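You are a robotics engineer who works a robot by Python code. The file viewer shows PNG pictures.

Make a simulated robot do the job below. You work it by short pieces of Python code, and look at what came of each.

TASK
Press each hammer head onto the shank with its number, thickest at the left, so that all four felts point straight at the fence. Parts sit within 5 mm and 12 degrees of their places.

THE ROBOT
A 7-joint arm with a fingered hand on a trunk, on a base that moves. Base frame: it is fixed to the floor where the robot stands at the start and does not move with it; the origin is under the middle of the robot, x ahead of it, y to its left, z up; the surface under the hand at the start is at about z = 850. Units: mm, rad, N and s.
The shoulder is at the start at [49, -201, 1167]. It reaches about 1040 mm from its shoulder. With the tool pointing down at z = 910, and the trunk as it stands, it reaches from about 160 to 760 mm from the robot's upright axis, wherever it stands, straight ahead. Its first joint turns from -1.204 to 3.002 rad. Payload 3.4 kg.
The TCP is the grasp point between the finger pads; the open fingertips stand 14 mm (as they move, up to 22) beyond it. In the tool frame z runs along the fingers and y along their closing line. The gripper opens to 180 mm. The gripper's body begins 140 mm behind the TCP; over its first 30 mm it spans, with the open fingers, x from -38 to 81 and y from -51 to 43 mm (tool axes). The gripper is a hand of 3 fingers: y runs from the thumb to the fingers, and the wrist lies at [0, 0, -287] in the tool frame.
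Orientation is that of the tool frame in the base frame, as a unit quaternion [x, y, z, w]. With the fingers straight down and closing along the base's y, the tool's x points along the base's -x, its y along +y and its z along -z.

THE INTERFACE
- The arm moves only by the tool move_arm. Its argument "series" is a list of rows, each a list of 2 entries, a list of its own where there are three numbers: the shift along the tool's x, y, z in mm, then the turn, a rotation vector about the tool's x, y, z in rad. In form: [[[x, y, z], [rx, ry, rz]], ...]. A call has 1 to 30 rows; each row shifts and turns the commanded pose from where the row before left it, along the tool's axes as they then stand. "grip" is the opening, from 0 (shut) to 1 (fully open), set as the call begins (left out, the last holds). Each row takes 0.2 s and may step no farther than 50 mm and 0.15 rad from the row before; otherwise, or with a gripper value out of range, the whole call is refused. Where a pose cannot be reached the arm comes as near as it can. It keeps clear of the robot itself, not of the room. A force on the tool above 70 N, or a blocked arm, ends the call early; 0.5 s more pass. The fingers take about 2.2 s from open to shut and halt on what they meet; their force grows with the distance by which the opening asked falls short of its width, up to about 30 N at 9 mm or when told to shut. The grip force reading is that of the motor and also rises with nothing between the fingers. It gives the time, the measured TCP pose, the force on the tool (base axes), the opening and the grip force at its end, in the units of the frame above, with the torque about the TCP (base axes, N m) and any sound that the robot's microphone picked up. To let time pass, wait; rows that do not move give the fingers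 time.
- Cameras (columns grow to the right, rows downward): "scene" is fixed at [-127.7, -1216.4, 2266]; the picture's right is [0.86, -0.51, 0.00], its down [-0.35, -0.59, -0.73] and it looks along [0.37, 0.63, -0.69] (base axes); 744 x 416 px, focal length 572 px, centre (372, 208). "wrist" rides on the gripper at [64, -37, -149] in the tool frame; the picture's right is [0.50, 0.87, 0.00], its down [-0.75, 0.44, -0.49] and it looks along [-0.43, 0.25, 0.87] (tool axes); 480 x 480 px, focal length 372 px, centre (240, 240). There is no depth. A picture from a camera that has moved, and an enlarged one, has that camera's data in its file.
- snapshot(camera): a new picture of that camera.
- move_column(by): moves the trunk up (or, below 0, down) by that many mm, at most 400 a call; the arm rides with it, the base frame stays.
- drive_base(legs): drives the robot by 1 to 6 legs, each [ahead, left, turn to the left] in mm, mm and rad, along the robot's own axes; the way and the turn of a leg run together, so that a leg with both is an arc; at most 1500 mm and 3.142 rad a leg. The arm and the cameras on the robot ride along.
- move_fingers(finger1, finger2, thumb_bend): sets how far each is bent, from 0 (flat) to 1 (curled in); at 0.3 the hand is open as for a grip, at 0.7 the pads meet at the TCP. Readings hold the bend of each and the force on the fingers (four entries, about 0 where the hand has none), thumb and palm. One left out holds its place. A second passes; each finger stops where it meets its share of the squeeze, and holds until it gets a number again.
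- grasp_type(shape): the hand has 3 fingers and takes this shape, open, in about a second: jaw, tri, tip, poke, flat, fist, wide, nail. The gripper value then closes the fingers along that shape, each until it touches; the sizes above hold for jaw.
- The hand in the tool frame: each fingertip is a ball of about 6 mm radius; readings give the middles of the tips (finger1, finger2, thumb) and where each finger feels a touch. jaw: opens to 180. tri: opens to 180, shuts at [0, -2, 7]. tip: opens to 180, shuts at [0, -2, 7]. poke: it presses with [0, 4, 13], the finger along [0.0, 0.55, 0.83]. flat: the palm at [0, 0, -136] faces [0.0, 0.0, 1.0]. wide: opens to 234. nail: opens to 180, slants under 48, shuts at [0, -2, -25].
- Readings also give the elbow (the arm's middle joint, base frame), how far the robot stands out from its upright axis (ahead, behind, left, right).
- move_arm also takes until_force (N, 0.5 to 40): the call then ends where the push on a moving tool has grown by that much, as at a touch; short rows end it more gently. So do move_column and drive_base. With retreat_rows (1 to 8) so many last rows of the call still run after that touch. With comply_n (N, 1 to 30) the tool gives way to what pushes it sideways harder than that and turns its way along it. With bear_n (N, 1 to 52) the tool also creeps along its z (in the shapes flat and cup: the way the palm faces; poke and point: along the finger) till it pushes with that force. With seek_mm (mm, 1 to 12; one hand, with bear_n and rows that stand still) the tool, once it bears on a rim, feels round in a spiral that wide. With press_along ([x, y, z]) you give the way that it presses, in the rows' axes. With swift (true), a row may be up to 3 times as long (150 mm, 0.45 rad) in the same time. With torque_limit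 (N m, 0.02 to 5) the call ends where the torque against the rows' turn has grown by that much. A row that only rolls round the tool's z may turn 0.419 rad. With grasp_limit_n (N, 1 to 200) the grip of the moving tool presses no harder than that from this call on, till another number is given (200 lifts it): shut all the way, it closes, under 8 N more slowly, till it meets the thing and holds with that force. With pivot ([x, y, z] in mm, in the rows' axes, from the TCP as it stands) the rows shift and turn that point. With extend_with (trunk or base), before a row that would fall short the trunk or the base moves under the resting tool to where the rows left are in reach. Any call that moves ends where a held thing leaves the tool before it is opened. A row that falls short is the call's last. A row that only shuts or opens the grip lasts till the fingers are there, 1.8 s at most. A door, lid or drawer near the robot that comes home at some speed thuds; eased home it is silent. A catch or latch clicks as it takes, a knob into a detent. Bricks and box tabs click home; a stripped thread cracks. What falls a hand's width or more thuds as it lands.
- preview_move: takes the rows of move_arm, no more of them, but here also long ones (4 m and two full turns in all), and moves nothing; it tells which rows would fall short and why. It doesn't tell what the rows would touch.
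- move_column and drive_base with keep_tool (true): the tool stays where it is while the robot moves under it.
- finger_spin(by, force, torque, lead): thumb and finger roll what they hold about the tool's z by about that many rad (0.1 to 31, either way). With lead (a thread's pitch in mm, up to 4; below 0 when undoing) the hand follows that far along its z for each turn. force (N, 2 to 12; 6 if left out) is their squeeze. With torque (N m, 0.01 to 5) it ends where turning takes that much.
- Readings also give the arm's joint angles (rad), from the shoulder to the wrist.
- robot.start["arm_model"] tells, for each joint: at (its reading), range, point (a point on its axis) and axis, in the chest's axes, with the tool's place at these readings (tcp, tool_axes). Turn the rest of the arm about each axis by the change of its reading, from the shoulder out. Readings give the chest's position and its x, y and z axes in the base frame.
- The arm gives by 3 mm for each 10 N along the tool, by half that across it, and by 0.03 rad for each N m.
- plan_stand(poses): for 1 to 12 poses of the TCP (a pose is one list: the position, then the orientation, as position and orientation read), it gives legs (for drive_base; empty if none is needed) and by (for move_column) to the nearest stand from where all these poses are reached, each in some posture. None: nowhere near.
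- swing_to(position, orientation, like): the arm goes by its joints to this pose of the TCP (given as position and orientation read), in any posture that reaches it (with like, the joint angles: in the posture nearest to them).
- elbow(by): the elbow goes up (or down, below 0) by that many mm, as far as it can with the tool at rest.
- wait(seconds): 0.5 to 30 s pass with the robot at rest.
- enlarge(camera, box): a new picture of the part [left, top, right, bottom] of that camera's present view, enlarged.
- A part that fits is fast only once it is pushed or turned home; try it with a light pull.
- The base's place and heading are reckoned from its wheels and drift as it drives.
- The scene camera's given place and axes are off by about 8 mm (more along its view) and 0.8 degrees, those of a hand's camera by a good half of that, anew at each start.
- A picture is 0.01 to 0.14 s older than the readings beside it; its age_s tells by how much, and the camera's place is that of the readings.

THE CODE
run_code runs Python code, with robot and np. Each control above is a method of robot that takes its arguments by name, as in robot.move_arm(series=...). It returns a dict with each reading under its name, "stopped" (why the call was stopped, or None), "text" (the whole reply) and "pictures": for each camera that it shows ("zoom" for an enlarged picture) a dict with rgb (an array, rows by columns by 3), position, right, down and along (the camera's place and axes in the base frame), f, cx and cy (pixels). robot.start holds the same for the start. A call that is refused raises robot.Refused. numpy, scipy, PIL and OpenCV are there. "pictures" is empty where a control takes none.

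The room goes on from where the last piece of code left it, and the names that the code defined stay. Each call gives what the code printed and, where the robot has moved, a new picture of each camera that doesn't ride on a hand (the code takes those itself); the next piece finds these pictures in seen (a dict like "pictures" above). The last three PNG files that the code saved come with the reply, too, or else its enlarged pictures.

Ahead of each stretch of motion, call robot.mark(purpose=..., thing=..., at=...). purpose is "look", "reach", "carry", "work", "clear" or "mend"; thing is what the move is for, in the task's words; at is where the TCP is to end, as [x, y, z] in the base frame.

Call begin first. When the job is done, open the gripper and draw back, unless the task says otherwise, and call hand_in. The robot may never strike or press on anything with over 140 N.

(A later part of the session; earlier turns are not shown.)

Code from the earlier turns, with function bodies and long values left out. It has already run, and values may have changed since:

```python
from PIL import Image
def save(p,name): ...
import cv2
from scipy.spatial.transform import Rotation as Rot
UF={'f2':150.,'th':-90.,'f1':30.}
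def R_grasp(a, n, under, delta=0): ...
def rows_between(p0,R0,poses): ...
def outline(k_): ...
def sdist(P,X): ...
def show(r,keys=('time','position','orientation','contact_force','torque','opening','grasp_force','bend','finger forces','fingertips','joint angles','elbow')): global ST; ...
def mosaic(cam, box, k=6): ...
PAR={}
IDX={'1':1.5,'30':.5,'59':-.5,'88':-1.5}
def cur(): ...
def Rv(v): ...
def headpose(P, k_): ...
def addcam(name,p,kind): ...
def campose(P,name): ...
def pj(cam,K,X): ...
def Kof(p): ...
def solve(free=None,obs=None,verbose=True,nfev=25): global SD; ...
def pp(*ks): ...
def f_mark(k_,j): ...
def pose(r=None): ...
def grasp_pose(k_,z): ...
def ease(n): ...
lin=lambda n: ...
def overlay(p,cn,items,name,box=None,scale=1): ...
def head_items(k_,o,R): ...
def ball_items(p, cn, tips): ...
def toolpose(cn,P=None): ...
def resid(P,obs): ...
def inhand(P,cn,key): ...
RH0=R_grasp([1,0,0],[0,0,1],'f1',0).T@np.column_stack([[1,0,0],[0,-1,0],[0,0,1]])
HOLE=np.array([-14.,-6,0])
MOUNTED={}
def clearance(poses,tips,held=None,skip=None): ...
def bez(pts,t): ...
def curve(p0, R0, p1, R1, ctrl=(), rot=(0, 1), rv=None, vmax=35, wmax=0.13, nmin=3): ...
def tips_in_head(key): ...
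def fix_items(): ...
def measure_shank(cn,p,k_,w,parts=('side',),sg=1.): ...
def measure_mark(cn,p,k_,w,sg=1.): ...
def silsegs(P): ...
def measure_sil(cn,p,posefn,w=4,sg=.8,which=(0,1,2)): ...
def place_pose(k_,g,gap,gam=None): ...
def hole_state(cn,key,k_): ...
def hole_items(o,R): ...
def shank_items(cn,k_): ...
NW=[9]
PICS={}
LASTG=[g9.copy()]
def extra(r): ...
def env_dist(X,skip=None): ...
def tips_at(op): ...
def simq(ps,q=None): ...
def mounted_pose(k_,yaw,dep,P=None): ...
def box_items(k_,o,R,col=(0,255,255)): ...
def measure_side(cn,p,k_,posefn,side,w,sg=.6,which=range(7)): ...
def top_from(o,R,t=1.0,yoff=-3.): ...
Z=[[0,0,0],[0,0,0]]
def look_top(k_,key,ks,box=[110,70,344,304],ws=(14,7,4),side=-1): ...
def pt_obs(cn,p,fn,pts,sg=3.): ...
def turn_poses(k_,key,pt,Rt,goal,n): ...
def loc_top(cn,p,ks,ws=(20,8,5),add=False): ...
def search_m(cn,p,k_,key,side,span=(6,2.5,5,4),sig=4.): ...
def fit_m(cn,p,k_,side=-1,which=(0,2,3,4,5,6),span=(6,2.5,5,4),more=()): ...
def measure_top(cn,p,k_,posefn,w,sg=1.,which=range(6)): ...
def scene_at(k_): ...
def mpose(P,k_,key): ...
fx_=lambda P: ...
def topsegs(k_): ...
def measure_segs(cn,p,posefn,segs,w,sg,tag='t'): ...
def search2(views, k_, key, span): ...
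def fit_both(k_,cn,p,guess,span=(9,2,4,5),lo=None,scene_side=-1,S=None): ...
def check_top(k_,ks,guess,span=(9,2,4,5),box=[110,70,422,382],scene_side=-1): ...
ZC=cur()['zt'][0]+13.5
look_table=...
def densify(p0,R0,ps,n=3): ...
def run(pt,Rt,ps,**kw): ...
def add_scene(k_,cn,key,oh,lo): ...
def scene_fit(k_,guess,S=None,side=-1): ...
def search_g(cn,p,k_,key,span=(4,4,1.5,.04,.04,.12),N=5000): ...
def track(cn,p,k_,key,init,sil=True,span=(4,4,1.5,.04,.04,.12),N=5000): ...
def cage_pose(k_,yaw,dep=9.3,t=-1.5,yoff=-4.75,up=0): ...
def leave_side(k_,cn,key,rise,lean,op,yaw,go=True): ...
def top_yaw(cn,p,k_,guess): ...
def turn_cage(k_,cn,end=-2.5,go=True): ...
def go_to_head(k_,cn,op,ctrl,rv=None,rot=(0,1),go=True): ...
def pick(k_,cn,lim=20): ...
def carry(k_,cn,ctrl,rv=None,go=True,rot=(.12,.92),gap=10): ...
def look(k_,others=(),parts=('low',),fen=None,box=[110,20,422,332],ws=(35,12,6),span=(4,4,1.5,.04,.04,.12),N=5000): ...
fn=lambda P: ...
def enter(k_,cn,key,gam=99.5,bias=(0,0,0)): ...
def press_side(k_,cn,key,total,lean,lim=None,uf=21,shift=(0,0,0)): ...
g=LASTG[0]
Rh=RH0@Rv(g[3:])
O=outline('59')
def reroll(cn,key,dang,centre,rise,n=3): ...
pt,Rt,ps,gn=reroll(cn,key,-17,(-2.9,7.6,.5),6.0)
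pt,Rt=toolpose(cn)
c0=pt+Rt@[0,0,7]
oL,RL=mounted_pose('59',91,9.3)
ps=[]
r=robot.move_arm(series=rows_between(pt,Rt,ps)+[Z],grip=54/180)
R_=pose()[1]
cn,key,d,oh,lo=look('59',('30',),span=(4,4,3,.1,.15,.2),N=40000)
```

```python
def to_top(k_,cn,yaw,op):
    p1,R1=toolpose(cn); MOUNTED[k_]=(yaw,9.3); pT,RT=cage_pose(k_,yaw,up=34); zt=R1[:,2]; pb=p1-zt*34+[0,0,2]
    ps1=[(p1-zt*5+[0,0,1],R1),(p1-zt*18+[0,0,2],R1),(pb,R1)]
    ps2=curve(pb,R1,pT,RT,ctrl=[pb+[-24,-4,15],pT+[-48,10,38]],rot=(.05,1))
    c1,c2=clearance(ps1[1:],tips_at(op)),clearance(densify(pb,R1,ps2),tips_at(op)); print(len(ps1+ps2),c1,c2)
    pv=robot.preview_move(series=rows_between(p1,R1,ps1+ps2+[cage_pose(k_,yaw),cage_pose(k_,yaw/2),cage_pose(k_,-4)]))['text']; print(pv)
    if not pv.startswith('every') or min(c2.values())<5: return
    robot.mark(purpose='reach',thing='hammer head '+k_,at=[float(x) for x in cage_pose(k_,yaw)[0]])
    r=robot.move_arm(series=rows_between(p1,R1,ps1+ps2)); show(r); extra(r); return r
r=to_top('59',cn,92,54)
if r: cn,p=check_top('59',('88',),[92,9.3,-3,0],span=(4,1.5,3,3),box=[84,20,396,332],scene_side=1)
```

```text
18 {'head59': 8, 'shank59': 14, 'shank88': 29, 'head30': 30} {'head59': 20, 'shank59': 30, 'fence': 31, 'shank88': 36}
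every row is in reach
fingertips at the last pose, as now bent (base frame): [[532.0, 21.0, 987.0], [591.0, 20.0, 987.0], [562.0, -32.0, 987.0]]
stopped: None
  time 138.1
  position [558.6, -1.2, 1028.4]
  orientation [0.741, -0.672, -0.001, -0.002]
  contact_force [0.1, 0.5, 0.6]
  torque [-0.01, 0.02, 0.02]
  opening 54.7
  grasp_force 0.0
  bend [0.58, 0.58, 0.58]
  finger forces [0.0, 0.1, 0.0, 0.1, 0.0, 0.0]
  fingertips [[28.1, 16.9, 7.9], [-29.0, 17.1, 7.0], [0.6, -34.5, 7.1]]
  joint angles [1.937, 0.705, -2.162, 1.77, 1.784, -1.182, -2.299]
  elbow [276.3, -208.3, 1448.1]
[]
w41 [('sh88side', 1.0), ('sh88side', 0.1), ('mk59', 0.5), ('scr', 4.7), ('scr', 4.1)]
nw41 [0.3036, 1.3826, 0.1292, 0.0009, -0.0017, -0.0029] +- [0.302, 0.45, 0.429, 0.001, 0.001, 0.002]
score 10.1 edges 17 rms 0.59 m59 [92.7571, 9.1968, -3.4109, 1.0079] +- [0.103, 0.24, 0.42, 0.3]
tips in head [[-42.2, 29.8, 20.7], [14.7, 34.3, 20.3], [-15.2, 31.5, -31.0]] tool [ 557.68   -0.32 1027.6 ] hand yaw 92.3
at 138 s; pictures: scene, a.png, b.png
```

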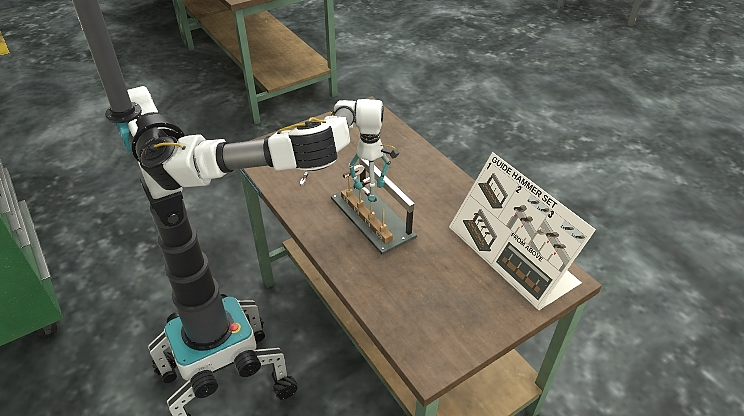

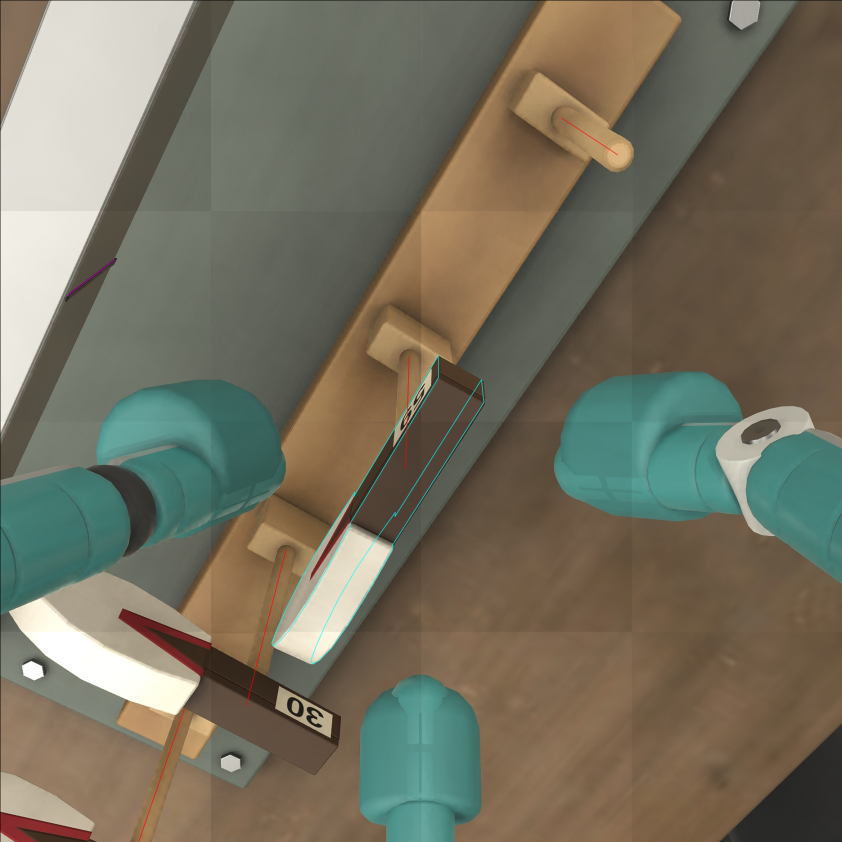

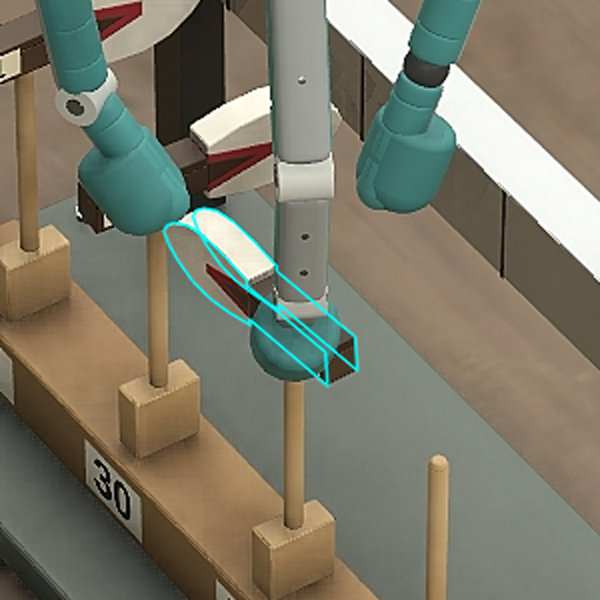

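```python
def turn_cage(k_,cn,end=-2.5,t0=-1.,t1=-2.3):
    pt,Rt=toolpose(cn); y0=PAR['m'+k_][0][0]; pa,Ra=cage_pose(k_,y0,t=t0)
    ps=[(pt+(pa-pt)*np.array([a,a,b]),Ra) for a,b in ((.6,.12),(1,.42),(1,.75),(1,.94))]
    for t in ease(int(np.ceil((y0-end)/6.4))):
        y=y0+(end-y0)*t; ps.append(cage_pose(k_,y,t=t0+(t1-t0)*t,yoff=-4.75+4.0*min(1,t*6+.15)))
    rows=rows_between(pt,Rt,ps); print(max(np.linalg.norm(x[1]) for x in rows),clearance(ps,tips_at(26),skip=k_))
    robot.mark(purpose='work',thing='hammer head '+k_,at=[float(x) for x in ps[-1][0]])
    r=robot.move_arm(series=rows+[Z],grip=26/180); show(r); extra(r); return r
r=turn_cage('59',cn,end=-3,t0=-2.2,t1=-1.0)
cn,p=check_top('59',('88',),[0,9.3,-2,0],span=(7,1.5,3,3),box=[32,20,422,410])
```

```text
0.13914918780033383 {'head30': 23, 'shank30': 25, 'shank88': 26, 'fence': 28}
stopped: None
  time 142.4
  position [561.9, -1.8, 997.6]
  orientation [-0.005, 1.0, 0.0, 0.002]
  contact_force [-0.5, 1.7, -0.4]
  torque [0.01, 0.01, 0.07]
  opening 25.9
  grasp_force 0.0
  bend [0.64, 0.64, 0.64]
  finger forces [0.5, 1.8, 0.0, 0.0, 0.1, 0.0]
  fingertips [[16.6, 10.3, 6.9], [-16.4, 10.7, 7.3], [0.1, -18.4, 7.2]]
  joint angles [1.859, 0.7, -2.147, 1.742, 1.726, -1.155, -0.63]
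  elbow [283.9, -204.0, 1425.5]
[]
w42 [('sh88side', 0.5), ('sh88side', 0.3), ('mk30', 0.2), ('mk59', 0.2), ('scr', 0.4), ('scr', 0.1)]
nw42 [-0.5833, 0.3635, -0.028, -0.0007, 0.0003, 0.001] +- [0.244, 0.332, 0.255, 0.001, 0.001, 0.001]
score 10.9 edges 18 rms 0.89 m59 [-1.9445, 8.7951, 2.0219, -1.8401] +- [0.069, 0.129, 0.275, 0.25]
tips in head [[-30.4, 0.5, 11.4], [2.6, -1.0, 11.1], [-14.5, 0.6, -17.6]] tool [561.79  -0.84 996.14] hand yaw -3.1
at 142 s; pictures: scene, a.png, b.png
```

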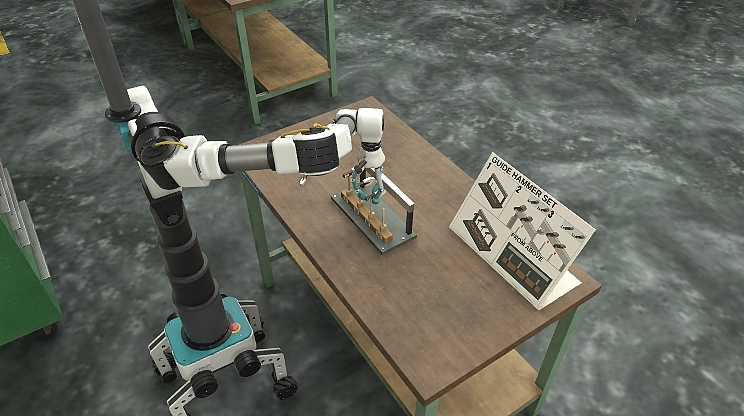

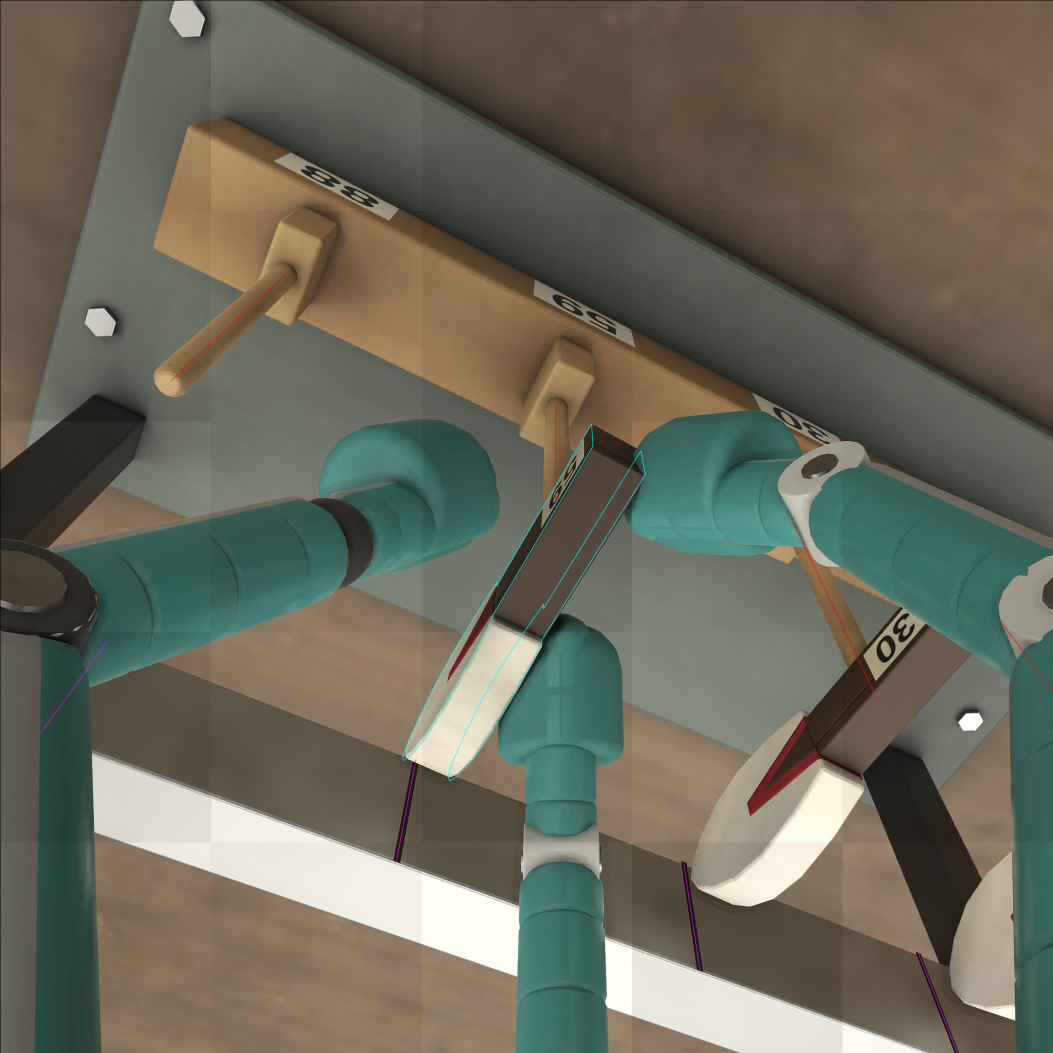

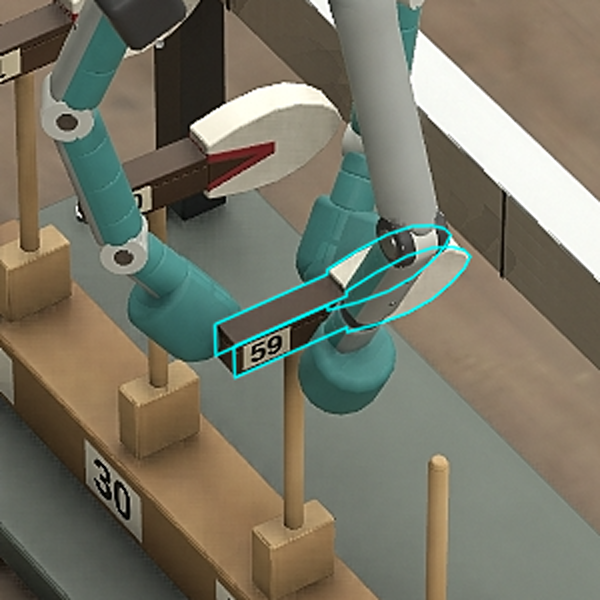

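```python
MOUNTED['59']=(0,9.2); UF['pair']=90.
_gp=grasp_pose
def grasp_pose(k_,z):
    if k_!='88': return _gp(k_,z)
    o,R=headpose(cur(),k_); c=o+R[:,0]*(-14.)+R[:,1]*(-4.07)
    return np.array([c[0],c[1],z]),R_grasp(R[:,0],R[:,2],'pair',0)
pt,Rt=toolpose(cn); pg,Rg=grasp_pose('88',ZC+8); rv=Rot.from_matrix(Rt.T@Rg).as_rotvec(); print(pg,rv,Rg[:,1],headpose(cur(),'88')[1][:,1])
r=go_to_head('88',cn,40,[[-10,10,115],[20,-60,235],[0,0,120]],rot=(.08,.95))
if r: cn,p=look_table('88',box=[124,130,358,364])
```

```text
[477.47 343.5  872.33] [ 0.   -0.    2.31] [ 0.75 -0.67  0.  ] [-0.75  0.67  0.  ]
25 {'table': 8, 'head59': 19, 'shank59': 28, 'fence': 37} every row is in reach
fingertips at the last pose, as now bent (base frame): [[496.0, 348.0, 864.0], [474.0, 322.0, 864.0], [463.0, 355.0, 864.0]]
stopped: None
  time 148.0
  position [477.9, 341.7, 870.2]
  orientation [0.913, 0.408, -0.002, 0.001]
  contact_force [0.8, 0.4, -0.4]
  torque [-0.02, 0.03, 0.01]
  opening 39.7
  grasp_force 0.0
  bend [0.61, 0.61, 0.61]
  finger forces [0.0, 0.0, 0.1, 0.0, 0.0, 0.0]
  fingertips [[22.8, 14.0, 7.3], [-22.5, 12.8, 7.4], [-0.4, -26.6, 7.1]]
  joint angles [1.686, -0.052, -2.238, 1.566, 1.717, -0.909, 2.257]
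  elbow [365.9, 67.7, 1378.5]
[]
rms 0.33562168137107823 bad []
nw43 [0.2287, -0.8302, -0.3335, -0.0011, -0.0004, -0.0011] +- [0.371, 0.369, 0.257, 0.002, 0.002, 0.002]
h88 [465.1002, 335.7697, -2.3002] +- [0.03, 0.031, 0.001]
V88 [17.4215, 1.1712, 3.9445] +- [0.053, 0.038, 0.037]
at 148 s; pictures: scene, a.png
```

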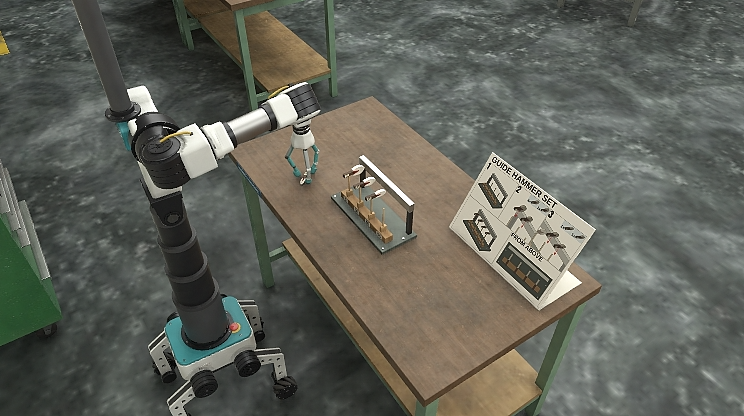

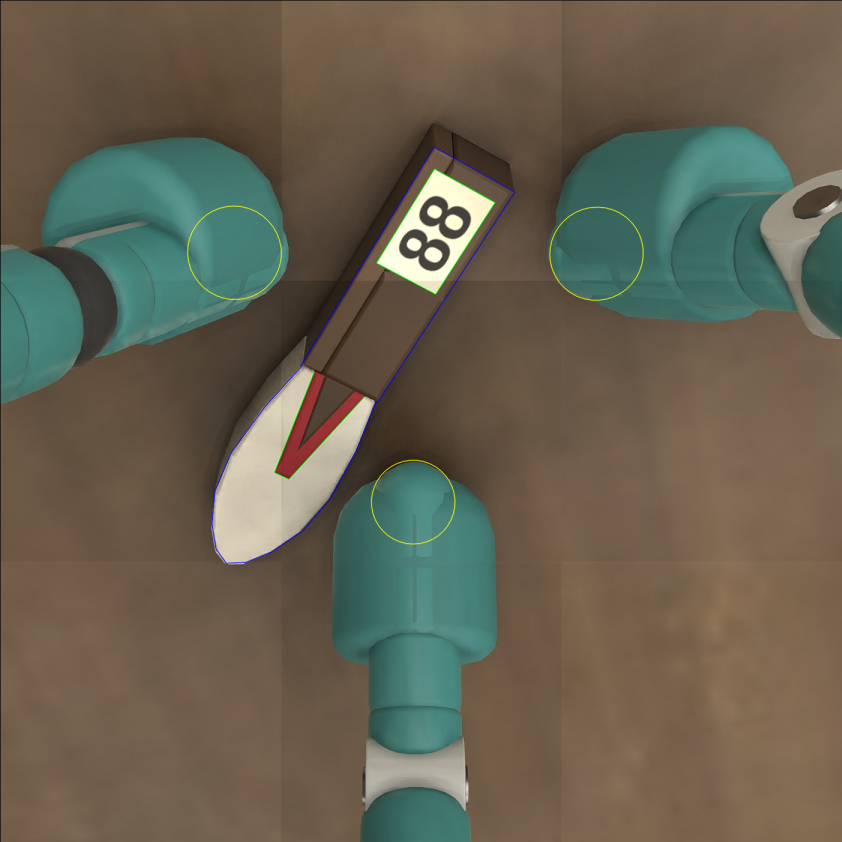

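```python
RH0=R_grasp([1,0,0],[0,0,1],'pair',0).T@np.column_stack([[1,0,0],[0,-1,0],[0,0,1]]); print(RH0)
cnT=cn; pt,Rt=toolpose(cn); pg,Rg=grasp_pose('88',ZC+0.6); print('move',pg-pt,np.degrees(Rot.from_matrix(Rg@Rt.T).as_rotvec()))
ps=[(pt+(pg-pt)*np.array([a,a,b]),Rg) for a,b in ((.6,.4),(1,.8),(1,1))]
r=robot.move_arm(series=rows_between(pt,Rt,ps)); show(r,('position','contact_force','finger forces'))
r=robot.move_arm(series=[Z]*7,grip=18.5/180,grasp_limit_n=6); show(r); extra(r)
def look_hand(k_,init,span=(6,6,1.5,.06,.04,.2),box=[124,130,358,364]):
    NW[0]+=1; cn='w%d'%NW[0]; key='g%d'%NW[0]; p=mosaic('wrist',box); addcam(cn,p,'wrist'); PICS[cn]=p; save(p,'a.png')
    track(cn,p,k_,key,init,span=span,N=30000,sil=False); LASTG[0]=PAR[key][0].copy(); print('tips in head',tips_in_head(key))
    overlay(p,cn,head_items(k_,*inhand(cur(),cn,key))+ball_items(p,cn,ST['fingertips']),'a.png',scale=.6); return cn,key
o,R=headpose(cur(),'88'); cn,key=look_hand('88',np.r_[Rg.T@(o-pg),Rot.from_matrix(RH0.T@Rg.T@R).as_rotvec()])
```

```text
[[-1. -0.  0.]
 [ 0. -1.  0.]
 [ 0.  0. -1.]]
move [ 0.58  2.14 -5.59] [ 0.22 -0.21 -0.04]
stopped: None
  position [477.7, 345.1, 865.8]
  contact_force [-0.7, 0.2, 0.1]
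  finger forces [0.1, 0.0, 0.0, 0.0, 0.1, 0.1]
stopped: None
  time 152.1
  position [478.8, 344.2, 864.5]
  orientation [0.913, 0.409, 0.001, -0.002]
  contact_force [0.3, -0.2, 0.3]
  torque [0.02, 0.0, -0.01]
  opening 17.7
  grasp_force 3.7
  bend [0.68, 0.69, 0.66]
  finger forces [2.0, 2.1, 0.0, 0.0, 4.1, 0.0]
  fingertips [[9.1, 6.1, 6.2], [-7.9, 6.1, 5.7], [0.2, -13.0, 6.2]]
  joint angles [1.674, -0.054, -2.241, 1.557, 1.705, -0.899, 2.26]
  elbow [364.6, 66.6, 1374.0]
['mean force: [-0.05, 0.07, 0.15]']
g44 edges 6 rms 0.22 pos [-14.22  -3.02   8.24] rot(a,h,n) [ 1.51 -0.08  0.12]
tips in head [[-23.3, -9.0, 2.3], [-6.3, -9.0, 2.8], [-14.4, 10.1, 1.8]]
at 152 s; pictures: scene, a.png
```

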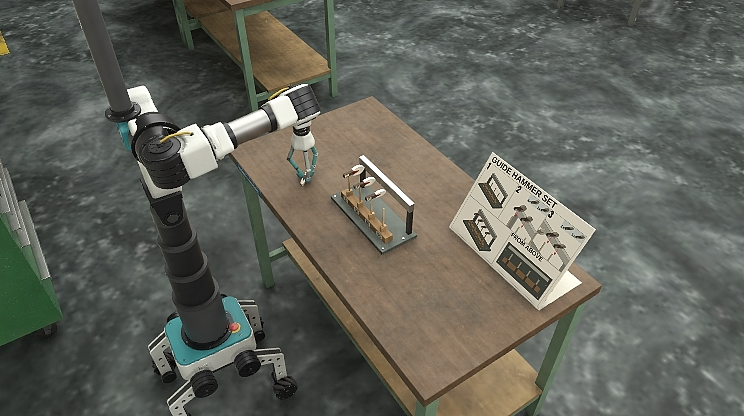

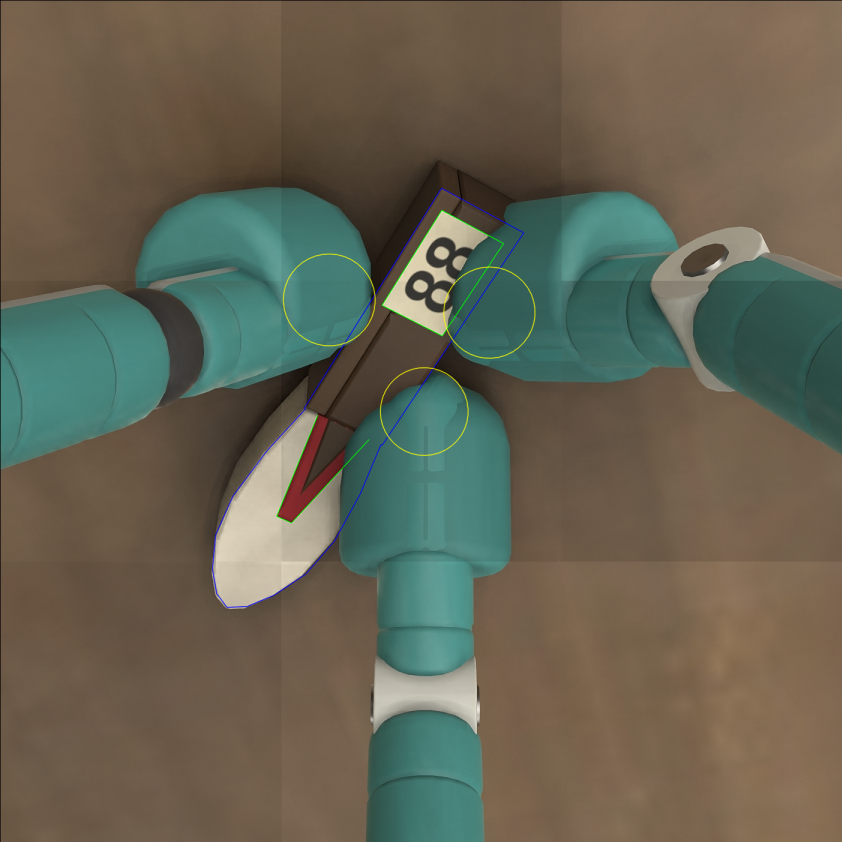

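```python
pt,Rt=toolpose(cn); pP,RP=place_pose('88',LASTG[0],10)
robot.mark(purpose='carry',thing='hammer head 88',at=[float(x) for x in pP-[0,0,19]])
r=robot.move_arm(series=rows_between(pt,Rt,[(pt+[0,0,z],Rt) for z in (2,6,11,15)])); show(r); extra(r)
cn,key=look_hand('88',LASTG[0].copy(),span=(3,3,2,.08,.08,.1))
```

```text
stopped: None
  time 153.3
  position [476.9, 342.7, 880.5]
  orientation [0.913, 0.409, 0.001, -0.002]
  contact_force [0.4, -0.1, -0.3]
  torque [0.01, -0.03, 0.0]
  opening 17.8
  grasp_force 0.8
  bend [0.67, 0.67, 0.66]
  finger forces [0.4, 0.4, 0.0, 0.0, 0.8, 0.1]
  fingertips [[12.6, 7.6, 6.6], [-10.3, 7.9, 6.4], [0.5, -15.3, 6.6]]
  joint angles [1.7, -0.04, -2.222, 1.585, 1.714, -0.916, 2.265]
  elbow [362.1, 64.2, 1383.0]
[]
g45 edges 7 rms 0.23 pos [-14.19  -3.17   9.59] rot(a,h,n) [1.36 1.91 0.74]
tips in head [[-27.0, -10.4, 2.3], [-4.1, -10.9, 3.3], [-14.6, 12.4, 2.2]]
at 153 s; pictures: scene, a.png
```

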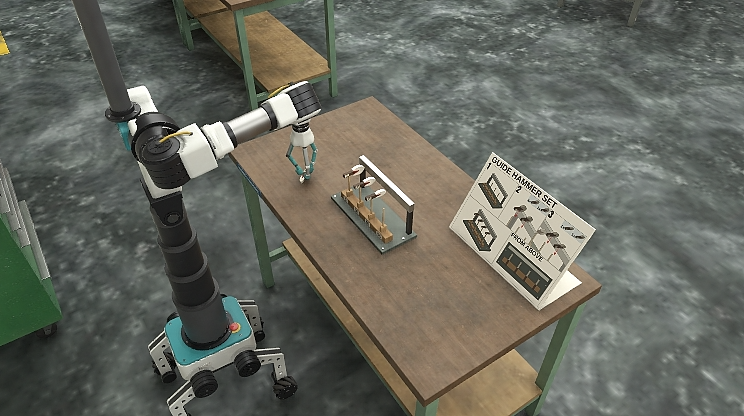

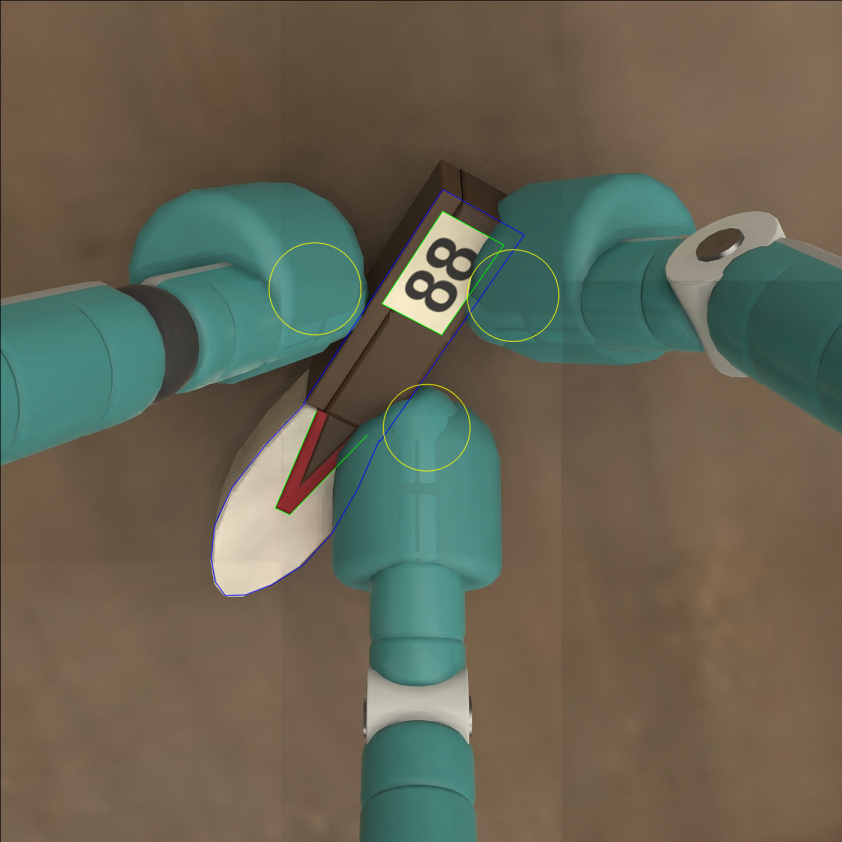

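```python
r=robot.move_arm(series=[Z]*6,grip=0,grasp_limit_n=3); show(r); extra(r)
cn,key=look_hand('88',LASTG[0].copy(),span=(3,3,2,.08,.08,.1))
```

```text
stopped: None
  time 154.7
  position [476.8, 343.0, 880.4]
  orientation [0.913, 0.409, 0.001, -0.002]
  contact_force [-0.8, 0.1, -0.3]
  torque [0.0, 0.0, 0.0]
  opening 16.4
  grasp_force 2.9
  bend [0.68, 0.68, 0.66]
  finger forces [1.2, 1.4, 0.1, 0.1, 2.5, 0.0]
  fingertips [[10.0, 5.4, 5.9], [-9.4, 7.0, 5.9], [-0.1, -13.9, 7.1]]
  joint angles [1.7, -0.04, -2.222, 1.583, 1.716, -0.916, 2.264]
  elbow [362.5, 64.3, 1379.7]
['mean force: [-0.04, -0.08, -0.09]']
g46 edges 6 rms 0.2 pos [-13.84  -2.88   9.38] rot(a,h,n) [ 1.26  2.78 -0.38]
tips in head [[-23.9, -8.4, 2.5], [-4.5, -9.8, 3.5], [-13.9, 11.0, 1.4]]
at 155 s; pictures: scene, a.png
```

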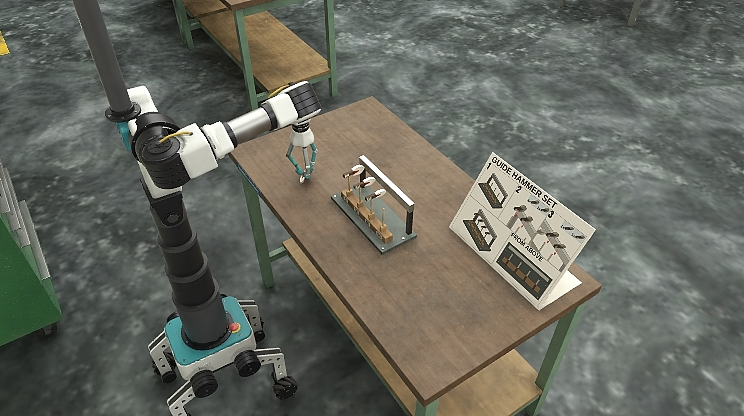

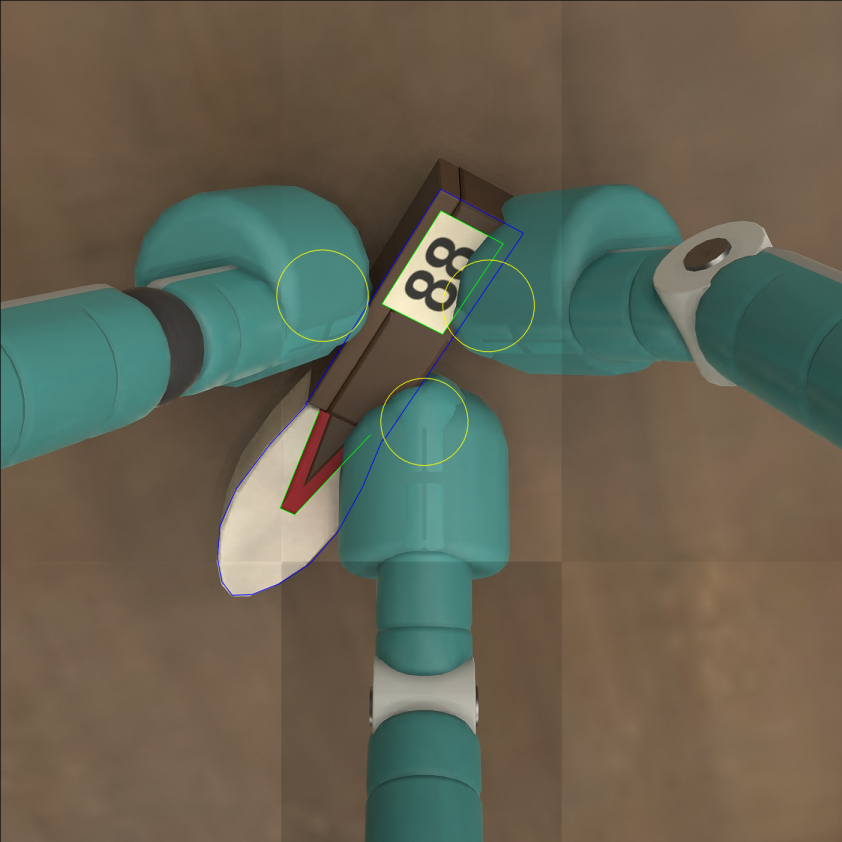

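```python
pt,Rt=toolpose(cn); g=LASTG[0]; pP,RP=place_pose('88',g,11,gam=100)
z0,z1=Rt[:,2],RP[:,2]; ax=np.cross(z0,z1); ang=np.arctan2(np.linalg.norm(ax),z0@z1); ax/=np.linalg.norm(ax)
roll=Rot.from_matrix((Rv(ax*ang)@Rt).T@RP).as_rotvec()[2]; roll=roll-2*np.pi if roll>0 else roll; print(np.degrees(ang),np.degrees(roll),pP)
def path88(ctrl,p0=.1,p1=.75):
    ts=np.linspace(0,1,601); sm=lambda u:(lambda u:.5*u+.5*(3*u*u-2*u**3))(np.clip(u,0,1))
    pose_=lambda t:(bez([pt]+ctrl+[pP],t),Rv(ax*ang*sm((t-p0)/(p1-p0)))@Rt@Rv([0,0,roll*np.clip((t-.02)/.9,0,1)]))
    A=[pose_(t) for t in ts]
    c=np.r_[0,np.cumsum([max(np.linalg.norm(b[0]-a[0])/38,Rot.from_matrix(a[1].T@b[1]).magnitude()/.143) for a,b in zip(A,A[1:])])]
    n=int(np.ceil(c[-1]))+2; w=np.ones(n); w[0]=w[-1]=.35; w[1]=w[-2]=.75
    return [pose_(t) for t in np.interp(np.cumsum(w)/w.sum()*c[-1],c,ts)]
for ctrl,p0,p1 in (([pt+[0,0,200],[490,190,1110],[510,-50,1100],pP+[-6,0,70]],.1,.75),([pt+[0,0,200],[490,190,1110],[510,-50,1100],pP+[-6,0,70]],.15,.9)):
    ps=path88(ctrl,p0,p1); rows=rows_between(pt,Rt,ps)
    print(len(ps),max(np.linalg.norm(x[1]) for x in rows),clearance(densify(*ps[1],ps[2:],2),ST['fingertips'],('88',g),skip='88'),simq(ps))
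    print(robot.preview_move(series=rows_between(pt,Rt,ps[1::2]+[ps[-1]]))['text'])
```

```text
88.72537983497216 -237.86527478145354 [ 557.7   -73.55 1005.95]
35 0.14193148458212174 {'head59': 18, 'shank59': 21, 'fence': 59, 'table': 60} (array([ 1.7 ,  0.81, -3.06,  1.73, -1.06, -1.43, -0.14]), np.float64(-0.53))
every row is in reach
fingertips at the last pose, as now bent (base frame): [[565.0, -82.0, 1003.0], [560.0, -63.0, 1002.0], [564.0, -72.0, 1023.0]]
35 0.14053132207188732 {'head59': 18, 'shank59': 21, 'table': 59, 'fence': 59} (array([ 1.55,  1.06, -2.7 ,  1.71, -1.26, -1.18, -0.26]), np.float64(-0.16))
every row is in reach
fingertips at the last pose, as now bent (base frame): [[566.0, -82.0, 1003.0], [560.0, -64.0, 1002.0], [564.0, -72.0, 1023.0]]
at 155 s; pictures: scene
```

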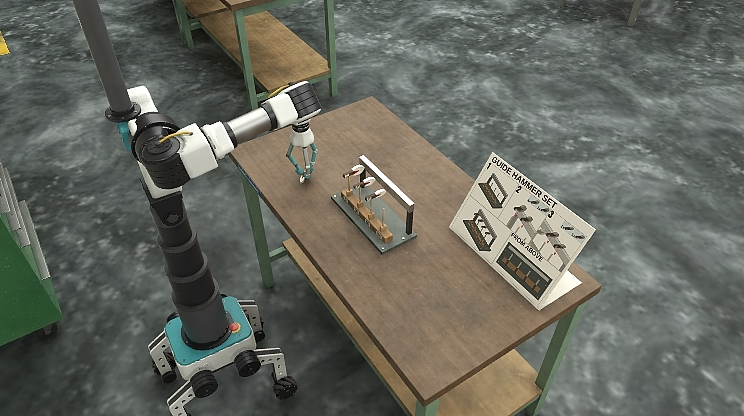

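```python
robot.mark(purpose='carry',thing='hammer head 88',at=[float(x) for x in pP])
r=run(pt,Rt,ps); show(r); extra(r)
p=robot.snapshot(camera='wrist')['pictures']['wrist']; Image.fromarray(p['rgb']).resize((960,960),Image.LANCZOS).save('a.png')
```

```text
stopped: None
  time 163.3
  position [556.9, -74.3, 1009.9]
  orientation [0.569, -0.431, 0.42, -0.561]
  contact_force [-0.1, 0.1, 0.6]
  torque [-0.03, 0.02, -0.01]
  opening 15.3
  grasp_force 2.9
  bend [0.68, 0.68, 0.66]
  finger forces [1.2, 1.5, 0.0, 0.0, 2.7, 0.0]
  fingertips [[9.6, 6.7, 7.1], [-9.4, 7.0, 5.9], [-0.3, -12.8, 6.8]]
  joint angles [1.178, 1.243, -2.124, 1.749, -1.407, -0.934, -0.367]
  elbow [111.6, -332.0, 1274.3]
[]
at 163 s; pictures: scene, a.png
```

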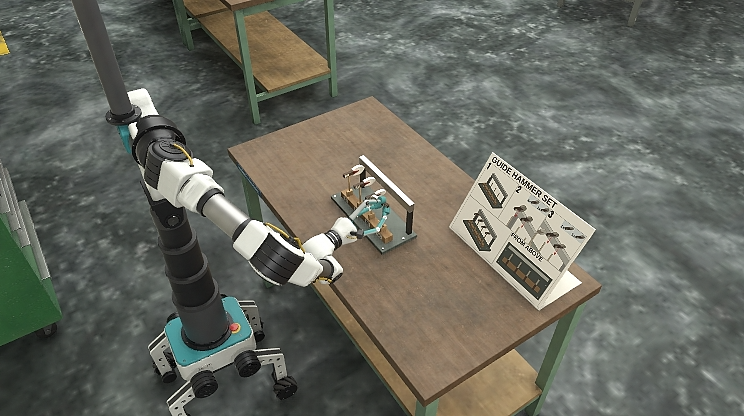

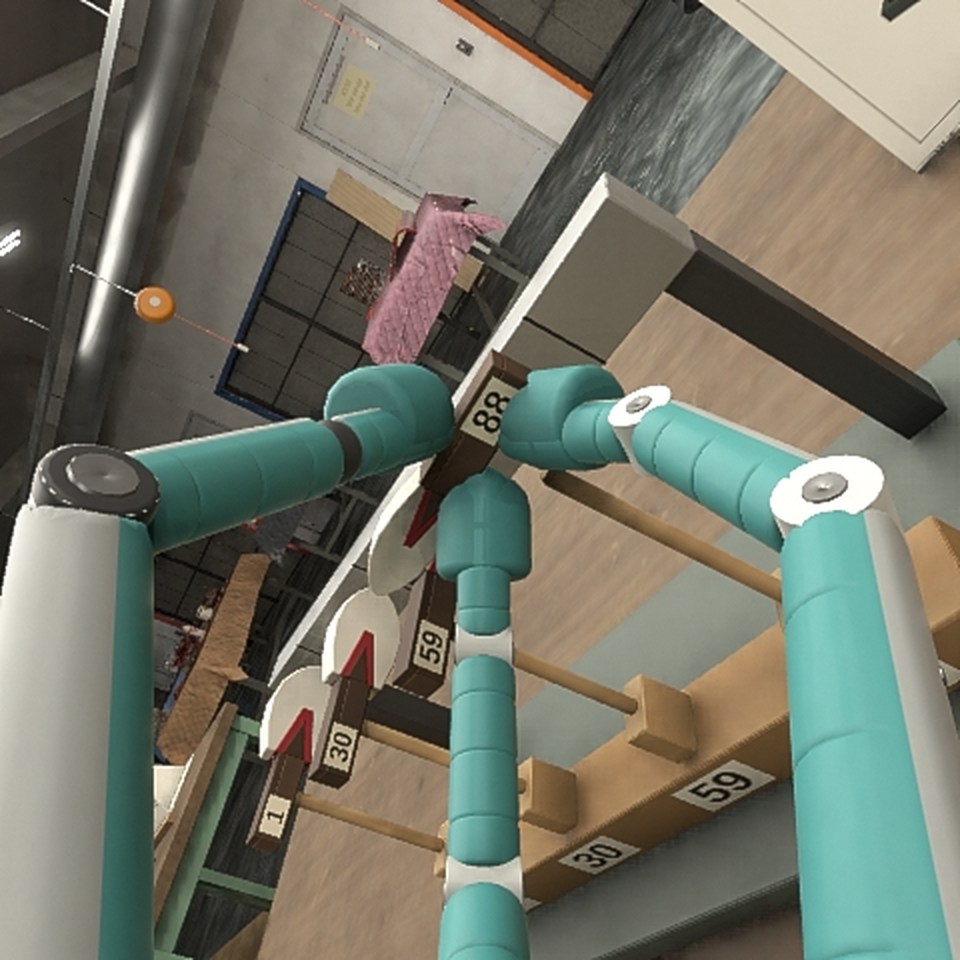

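```python
g0=LASTG[0].copy()
cn,key=look_hand('88',LASTG[0].copy(),span=(5,5,2,.1,.08,.15),box=[140,130,340,330])
print(PAR[key][0][:3],np.degrees(PAR[key][0][3:]))
```

```text
g47 edges 6 rms 0.25 pos [-14.26  -2.78   9.18] rot(a,h,n) [ 0.71  0.91 -0.31]
tips in head [[-23.8, -9.6, 1.8], [-4.9, -9.8, 3.3], [-14.0, 10.0, 2.0]]
[-14.26  -2.78   9.18] [ 0.71  0.91 -0.31]
at 163 s; pictures: a.png
```

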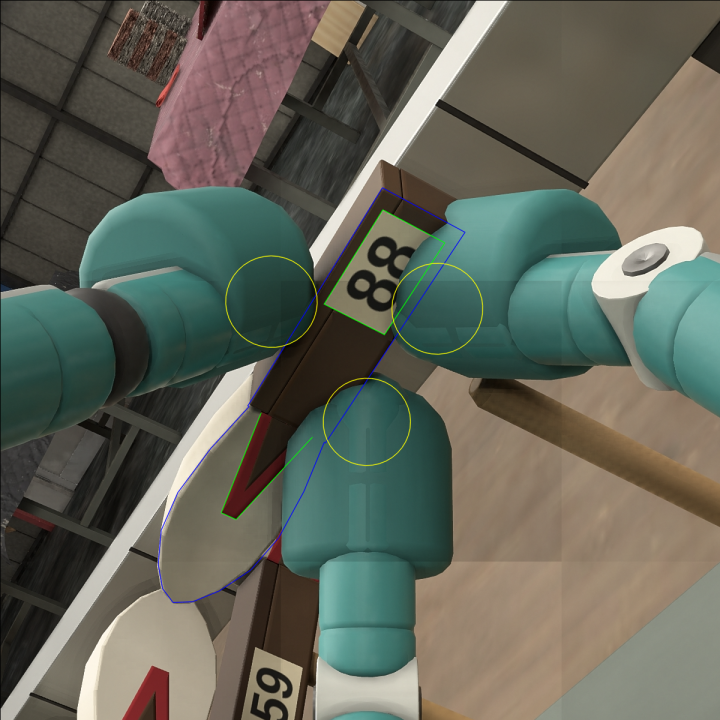

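```python
print(PAR['sil'][0],HOLE)
NW[0]+=1; cn='w%d'%NW[0]; key='g%d'%NW[0]; p=mosaic('wrist',[140,120,452,432]); addcam(cn,p,'wrist'); PICS[cn]=p
oh=track(cn,p,'88',key,LASTG[0].copy(),span=(2,2,1,.04,.04,.05),N=8000,sil=False)
o,R=inhand(cur(),cn,key)
sil=[(o+np.array(s)@R.T,(255,0,255)) for s in silsegs(cur())]
overlay(p,cn,head_items('88',o,R)+fix_items()+hole_items(o,R)+shank_items(cn,'88')+sil,'a.png',scale=.55)
```

```text
[  5.89  -6.12 -36.1  -36.  ] [-14.  -6.   0.]
g48 edges 6 rms 0.24 pos [-14.27  -2.77   9.21] rot(a,h,n) [ 0.67  0.89 -0.31]
at 163 s; pictures: a.png
```

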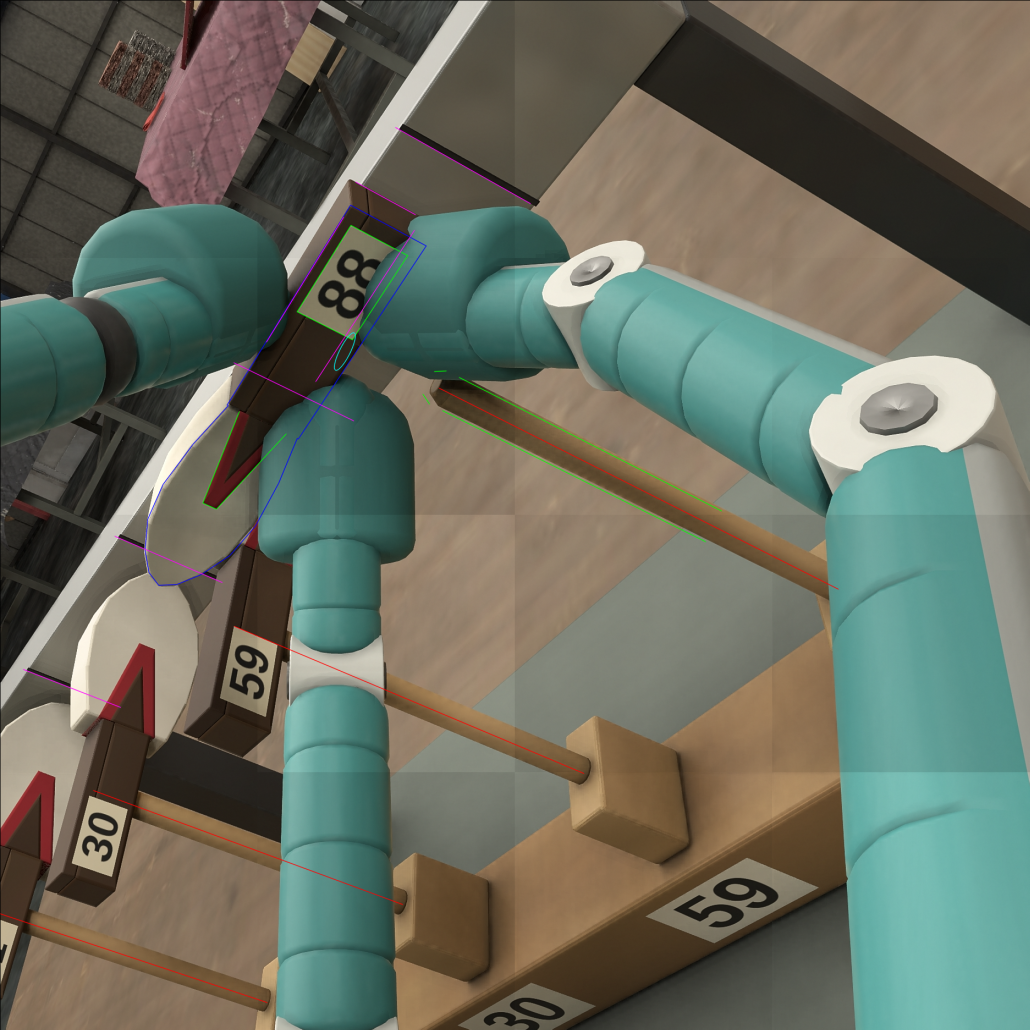

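```python
fn=lambda P:inhand(P,cn,key)
sl=measure_sil(cn,p,fn,w=6,which=(2,)); print('sil',[r.round(1) for r in resid(cur(),sl)])
for w in (14,8,5):
    lo=measure_shank(cn,p,'88',w,('side',))
    for j in ('59','30','1'): lo+=measure_shank(cn,p,j,w,('low',))
    for j in IDX:
        X=f_mark(j,0)(cur()); cam=campose(cur(),cn); uv=pj(cam,Kof(p),X)
        if 0<uv[0]<p['rgb'].shape[1] and 0<uv[1]<p['rgb'].shape[0]: lo+=measure_mark(cn,p,j,w+8)
    print([(o[0],r.round(1).tolist()) for o,r in zip(lo,resid(cur(),lo))])
    solve(['n'+cn],lo,verbose=False); pp('n'+cn)
print([(o[0],r.round(1).tolist()) for o,r in zip(lo,resid(cur(),lo))])
d,R=hole_state(cn,key,'88')
o,R=inhand(cur(),cn,key)
overlay(p,cn,head_items('88',o,R)+fix_items()+hole_items(o,R)+shank_items(cn,'88')+sil,'a.png',scale=1)
im=Image.open('a.png'); im.crop((500,200,1200,900)).resize((1050,1050),Image.LANCZOS).save('a.png')
```

```text
sil [array([-2.2, -2.1])]
[('sh88side', [4.0, 4.6]), ('sh88side', [4.7, 5.2]), ('sh59low', [4.2, 3.6]), ('sh59low', [2.4, 2.9]), ('sh30low', [2.9, 2.9]), ('sh30low', [3.3, 3.5]), ('sh1low', [3.2, 3.5]), ('sh1low', [2.8, 2.6]), ('mk1', [-3.7, -3.7]), ('mk88', [-6.1, -6.0])]
nw48 [-0.1347, -0.0617, 0.5497, -0.0015, -0.0013, 0.0] +- [0.699, 0.39, 0.322, 0.001, 0.002, 0.001]
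[('sh88side', [-0.6, 0.1]), ('sh88side', [-0.0, 0.3]), ('sh59low', [0.8, 0.4]), ('sh59low', [-0.7, -0.6]), ('sh30low', [-0.3, 0.0]), ('sh30low', [0.2, 0.5]), ('sh1low', [0.1, 0.4]), ('sh1low', [-0.4, -0.5]), ('mk1', [-0.2, -0.1]), ('mk88', [-0.3, -0.2])]
nw48 [-0.1371, -0.0611, 0.5569, -0.0016, -0.0012, 0.0] +- [0.699, 0.389, 0.321, 0.001, 0.002, 0.001]
[('sh88side', [-0.6, 0.1]), ('sh88side', [-0.0, 0.3]), ('sh59low', [1.8, 0.2]), ('sh59low', [-0.8, -0.6]), ('sh30low', [-0.1, -0.1]), ('sh30low', [0.3, 0.4]), ('sh1low', [0.1, 0.5]), ('sh1low', [-0.4, -0.5]), ('mk1', [-0.2, -0.1]), ('mk88', [-0.3, -0.2])]
nw48 [-0.1453, -0.0191, 0.5157, -0.0014, -0.0012, -0.0002] +- [0.699, 0.39, 0.322, 0.001, 0.002, 0.001]
[('sh88side', [-0.7, 0.1]), ('sh88side', [-0.1, 0.3]), ('sh59low', [1.7, 0.1]), ('sh59low', [-0.9, -0.6]), ('sh30low', [-0.2, -0.2]), ('sh30low', [0.2, 0.4]), ('sh1low', [0.0, 0.5]), ('sh1low', [-0.5, -0.5]), ('mk1', [-0.2, -0.1]), ('mk88', [-0.3, -0.2])]
hole - shank top [-0.82  1.71 14.02] head up axis tilt (deg, x,y) [0.4 0.1] yaw 101.8
at 163 s; pictures: a.png
```

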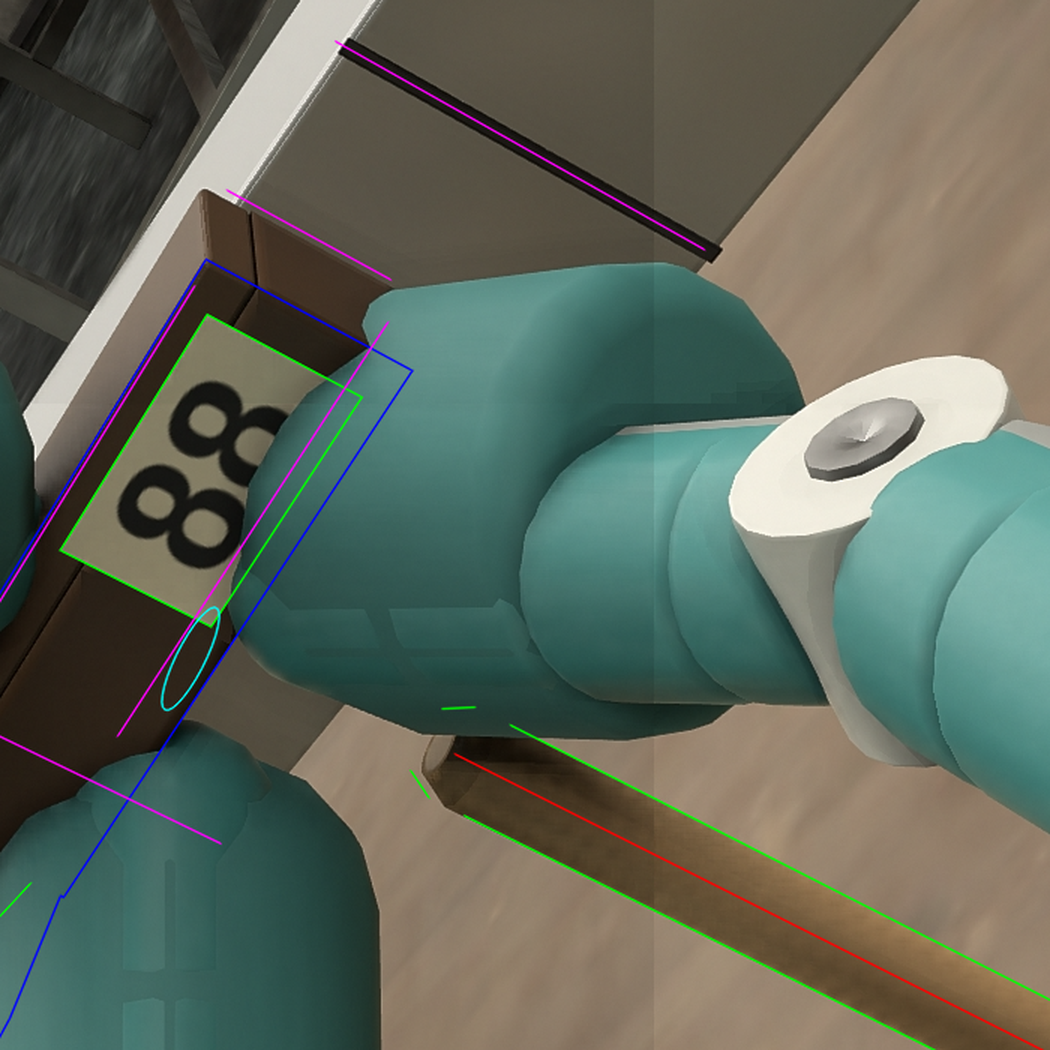

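```python
lo=[o for o,r in zip(lo,resid(cur(),lo)) if np.abs(r).max()<1.2]
solve(['n'+cn],lo,verbose=False); hole_state(cn,key,'88')
gw=PAR[key][0].copy(); nw=PAR['n'+cn][0].copy()
d=add_scene('88',cn,key,oh,lo); print(PAR[key][0][:3],np.degrees(PAR[key][0][3:])); pp('n'+cn); print(tips_in_head(key))
S=scene_at('88'); Image.fromarray(cv2.resize(S['rgb'],None,fx=2.5,fy=2.5,interpolation=cv2.INTER_CUBIC)).save('c.png')
```

```text
hole - shank top [-0.74  1.74 14.03] head up axis tilt (deg, x,y) [0.4 0.1] yaw 101.8
scene edges 3 [ 0.1 -0.3 -0.6  0.4 -0.2  0.1]
hole - shank top [-0.42  2.02 14.56] head up axis tilt (deg, x,y) [0.2 0. ] yaw 102.1
[-14.45  -2.71   9.51] [ 0.8   0.65 -0.27]
nw48 [-0.5599, -0.3368, 0.4396, -0.0015, -0.0019, 0.0001] +- [0.356, 0.257, 0.219, 0.001, 0.002, 0.001]
[[-24.0, -9.5, 2.3], [-5.0, -9.7, 3.7], [-14.2, 10.1, 2.4]]
at 163 s; pictures: b.png, c.png
```

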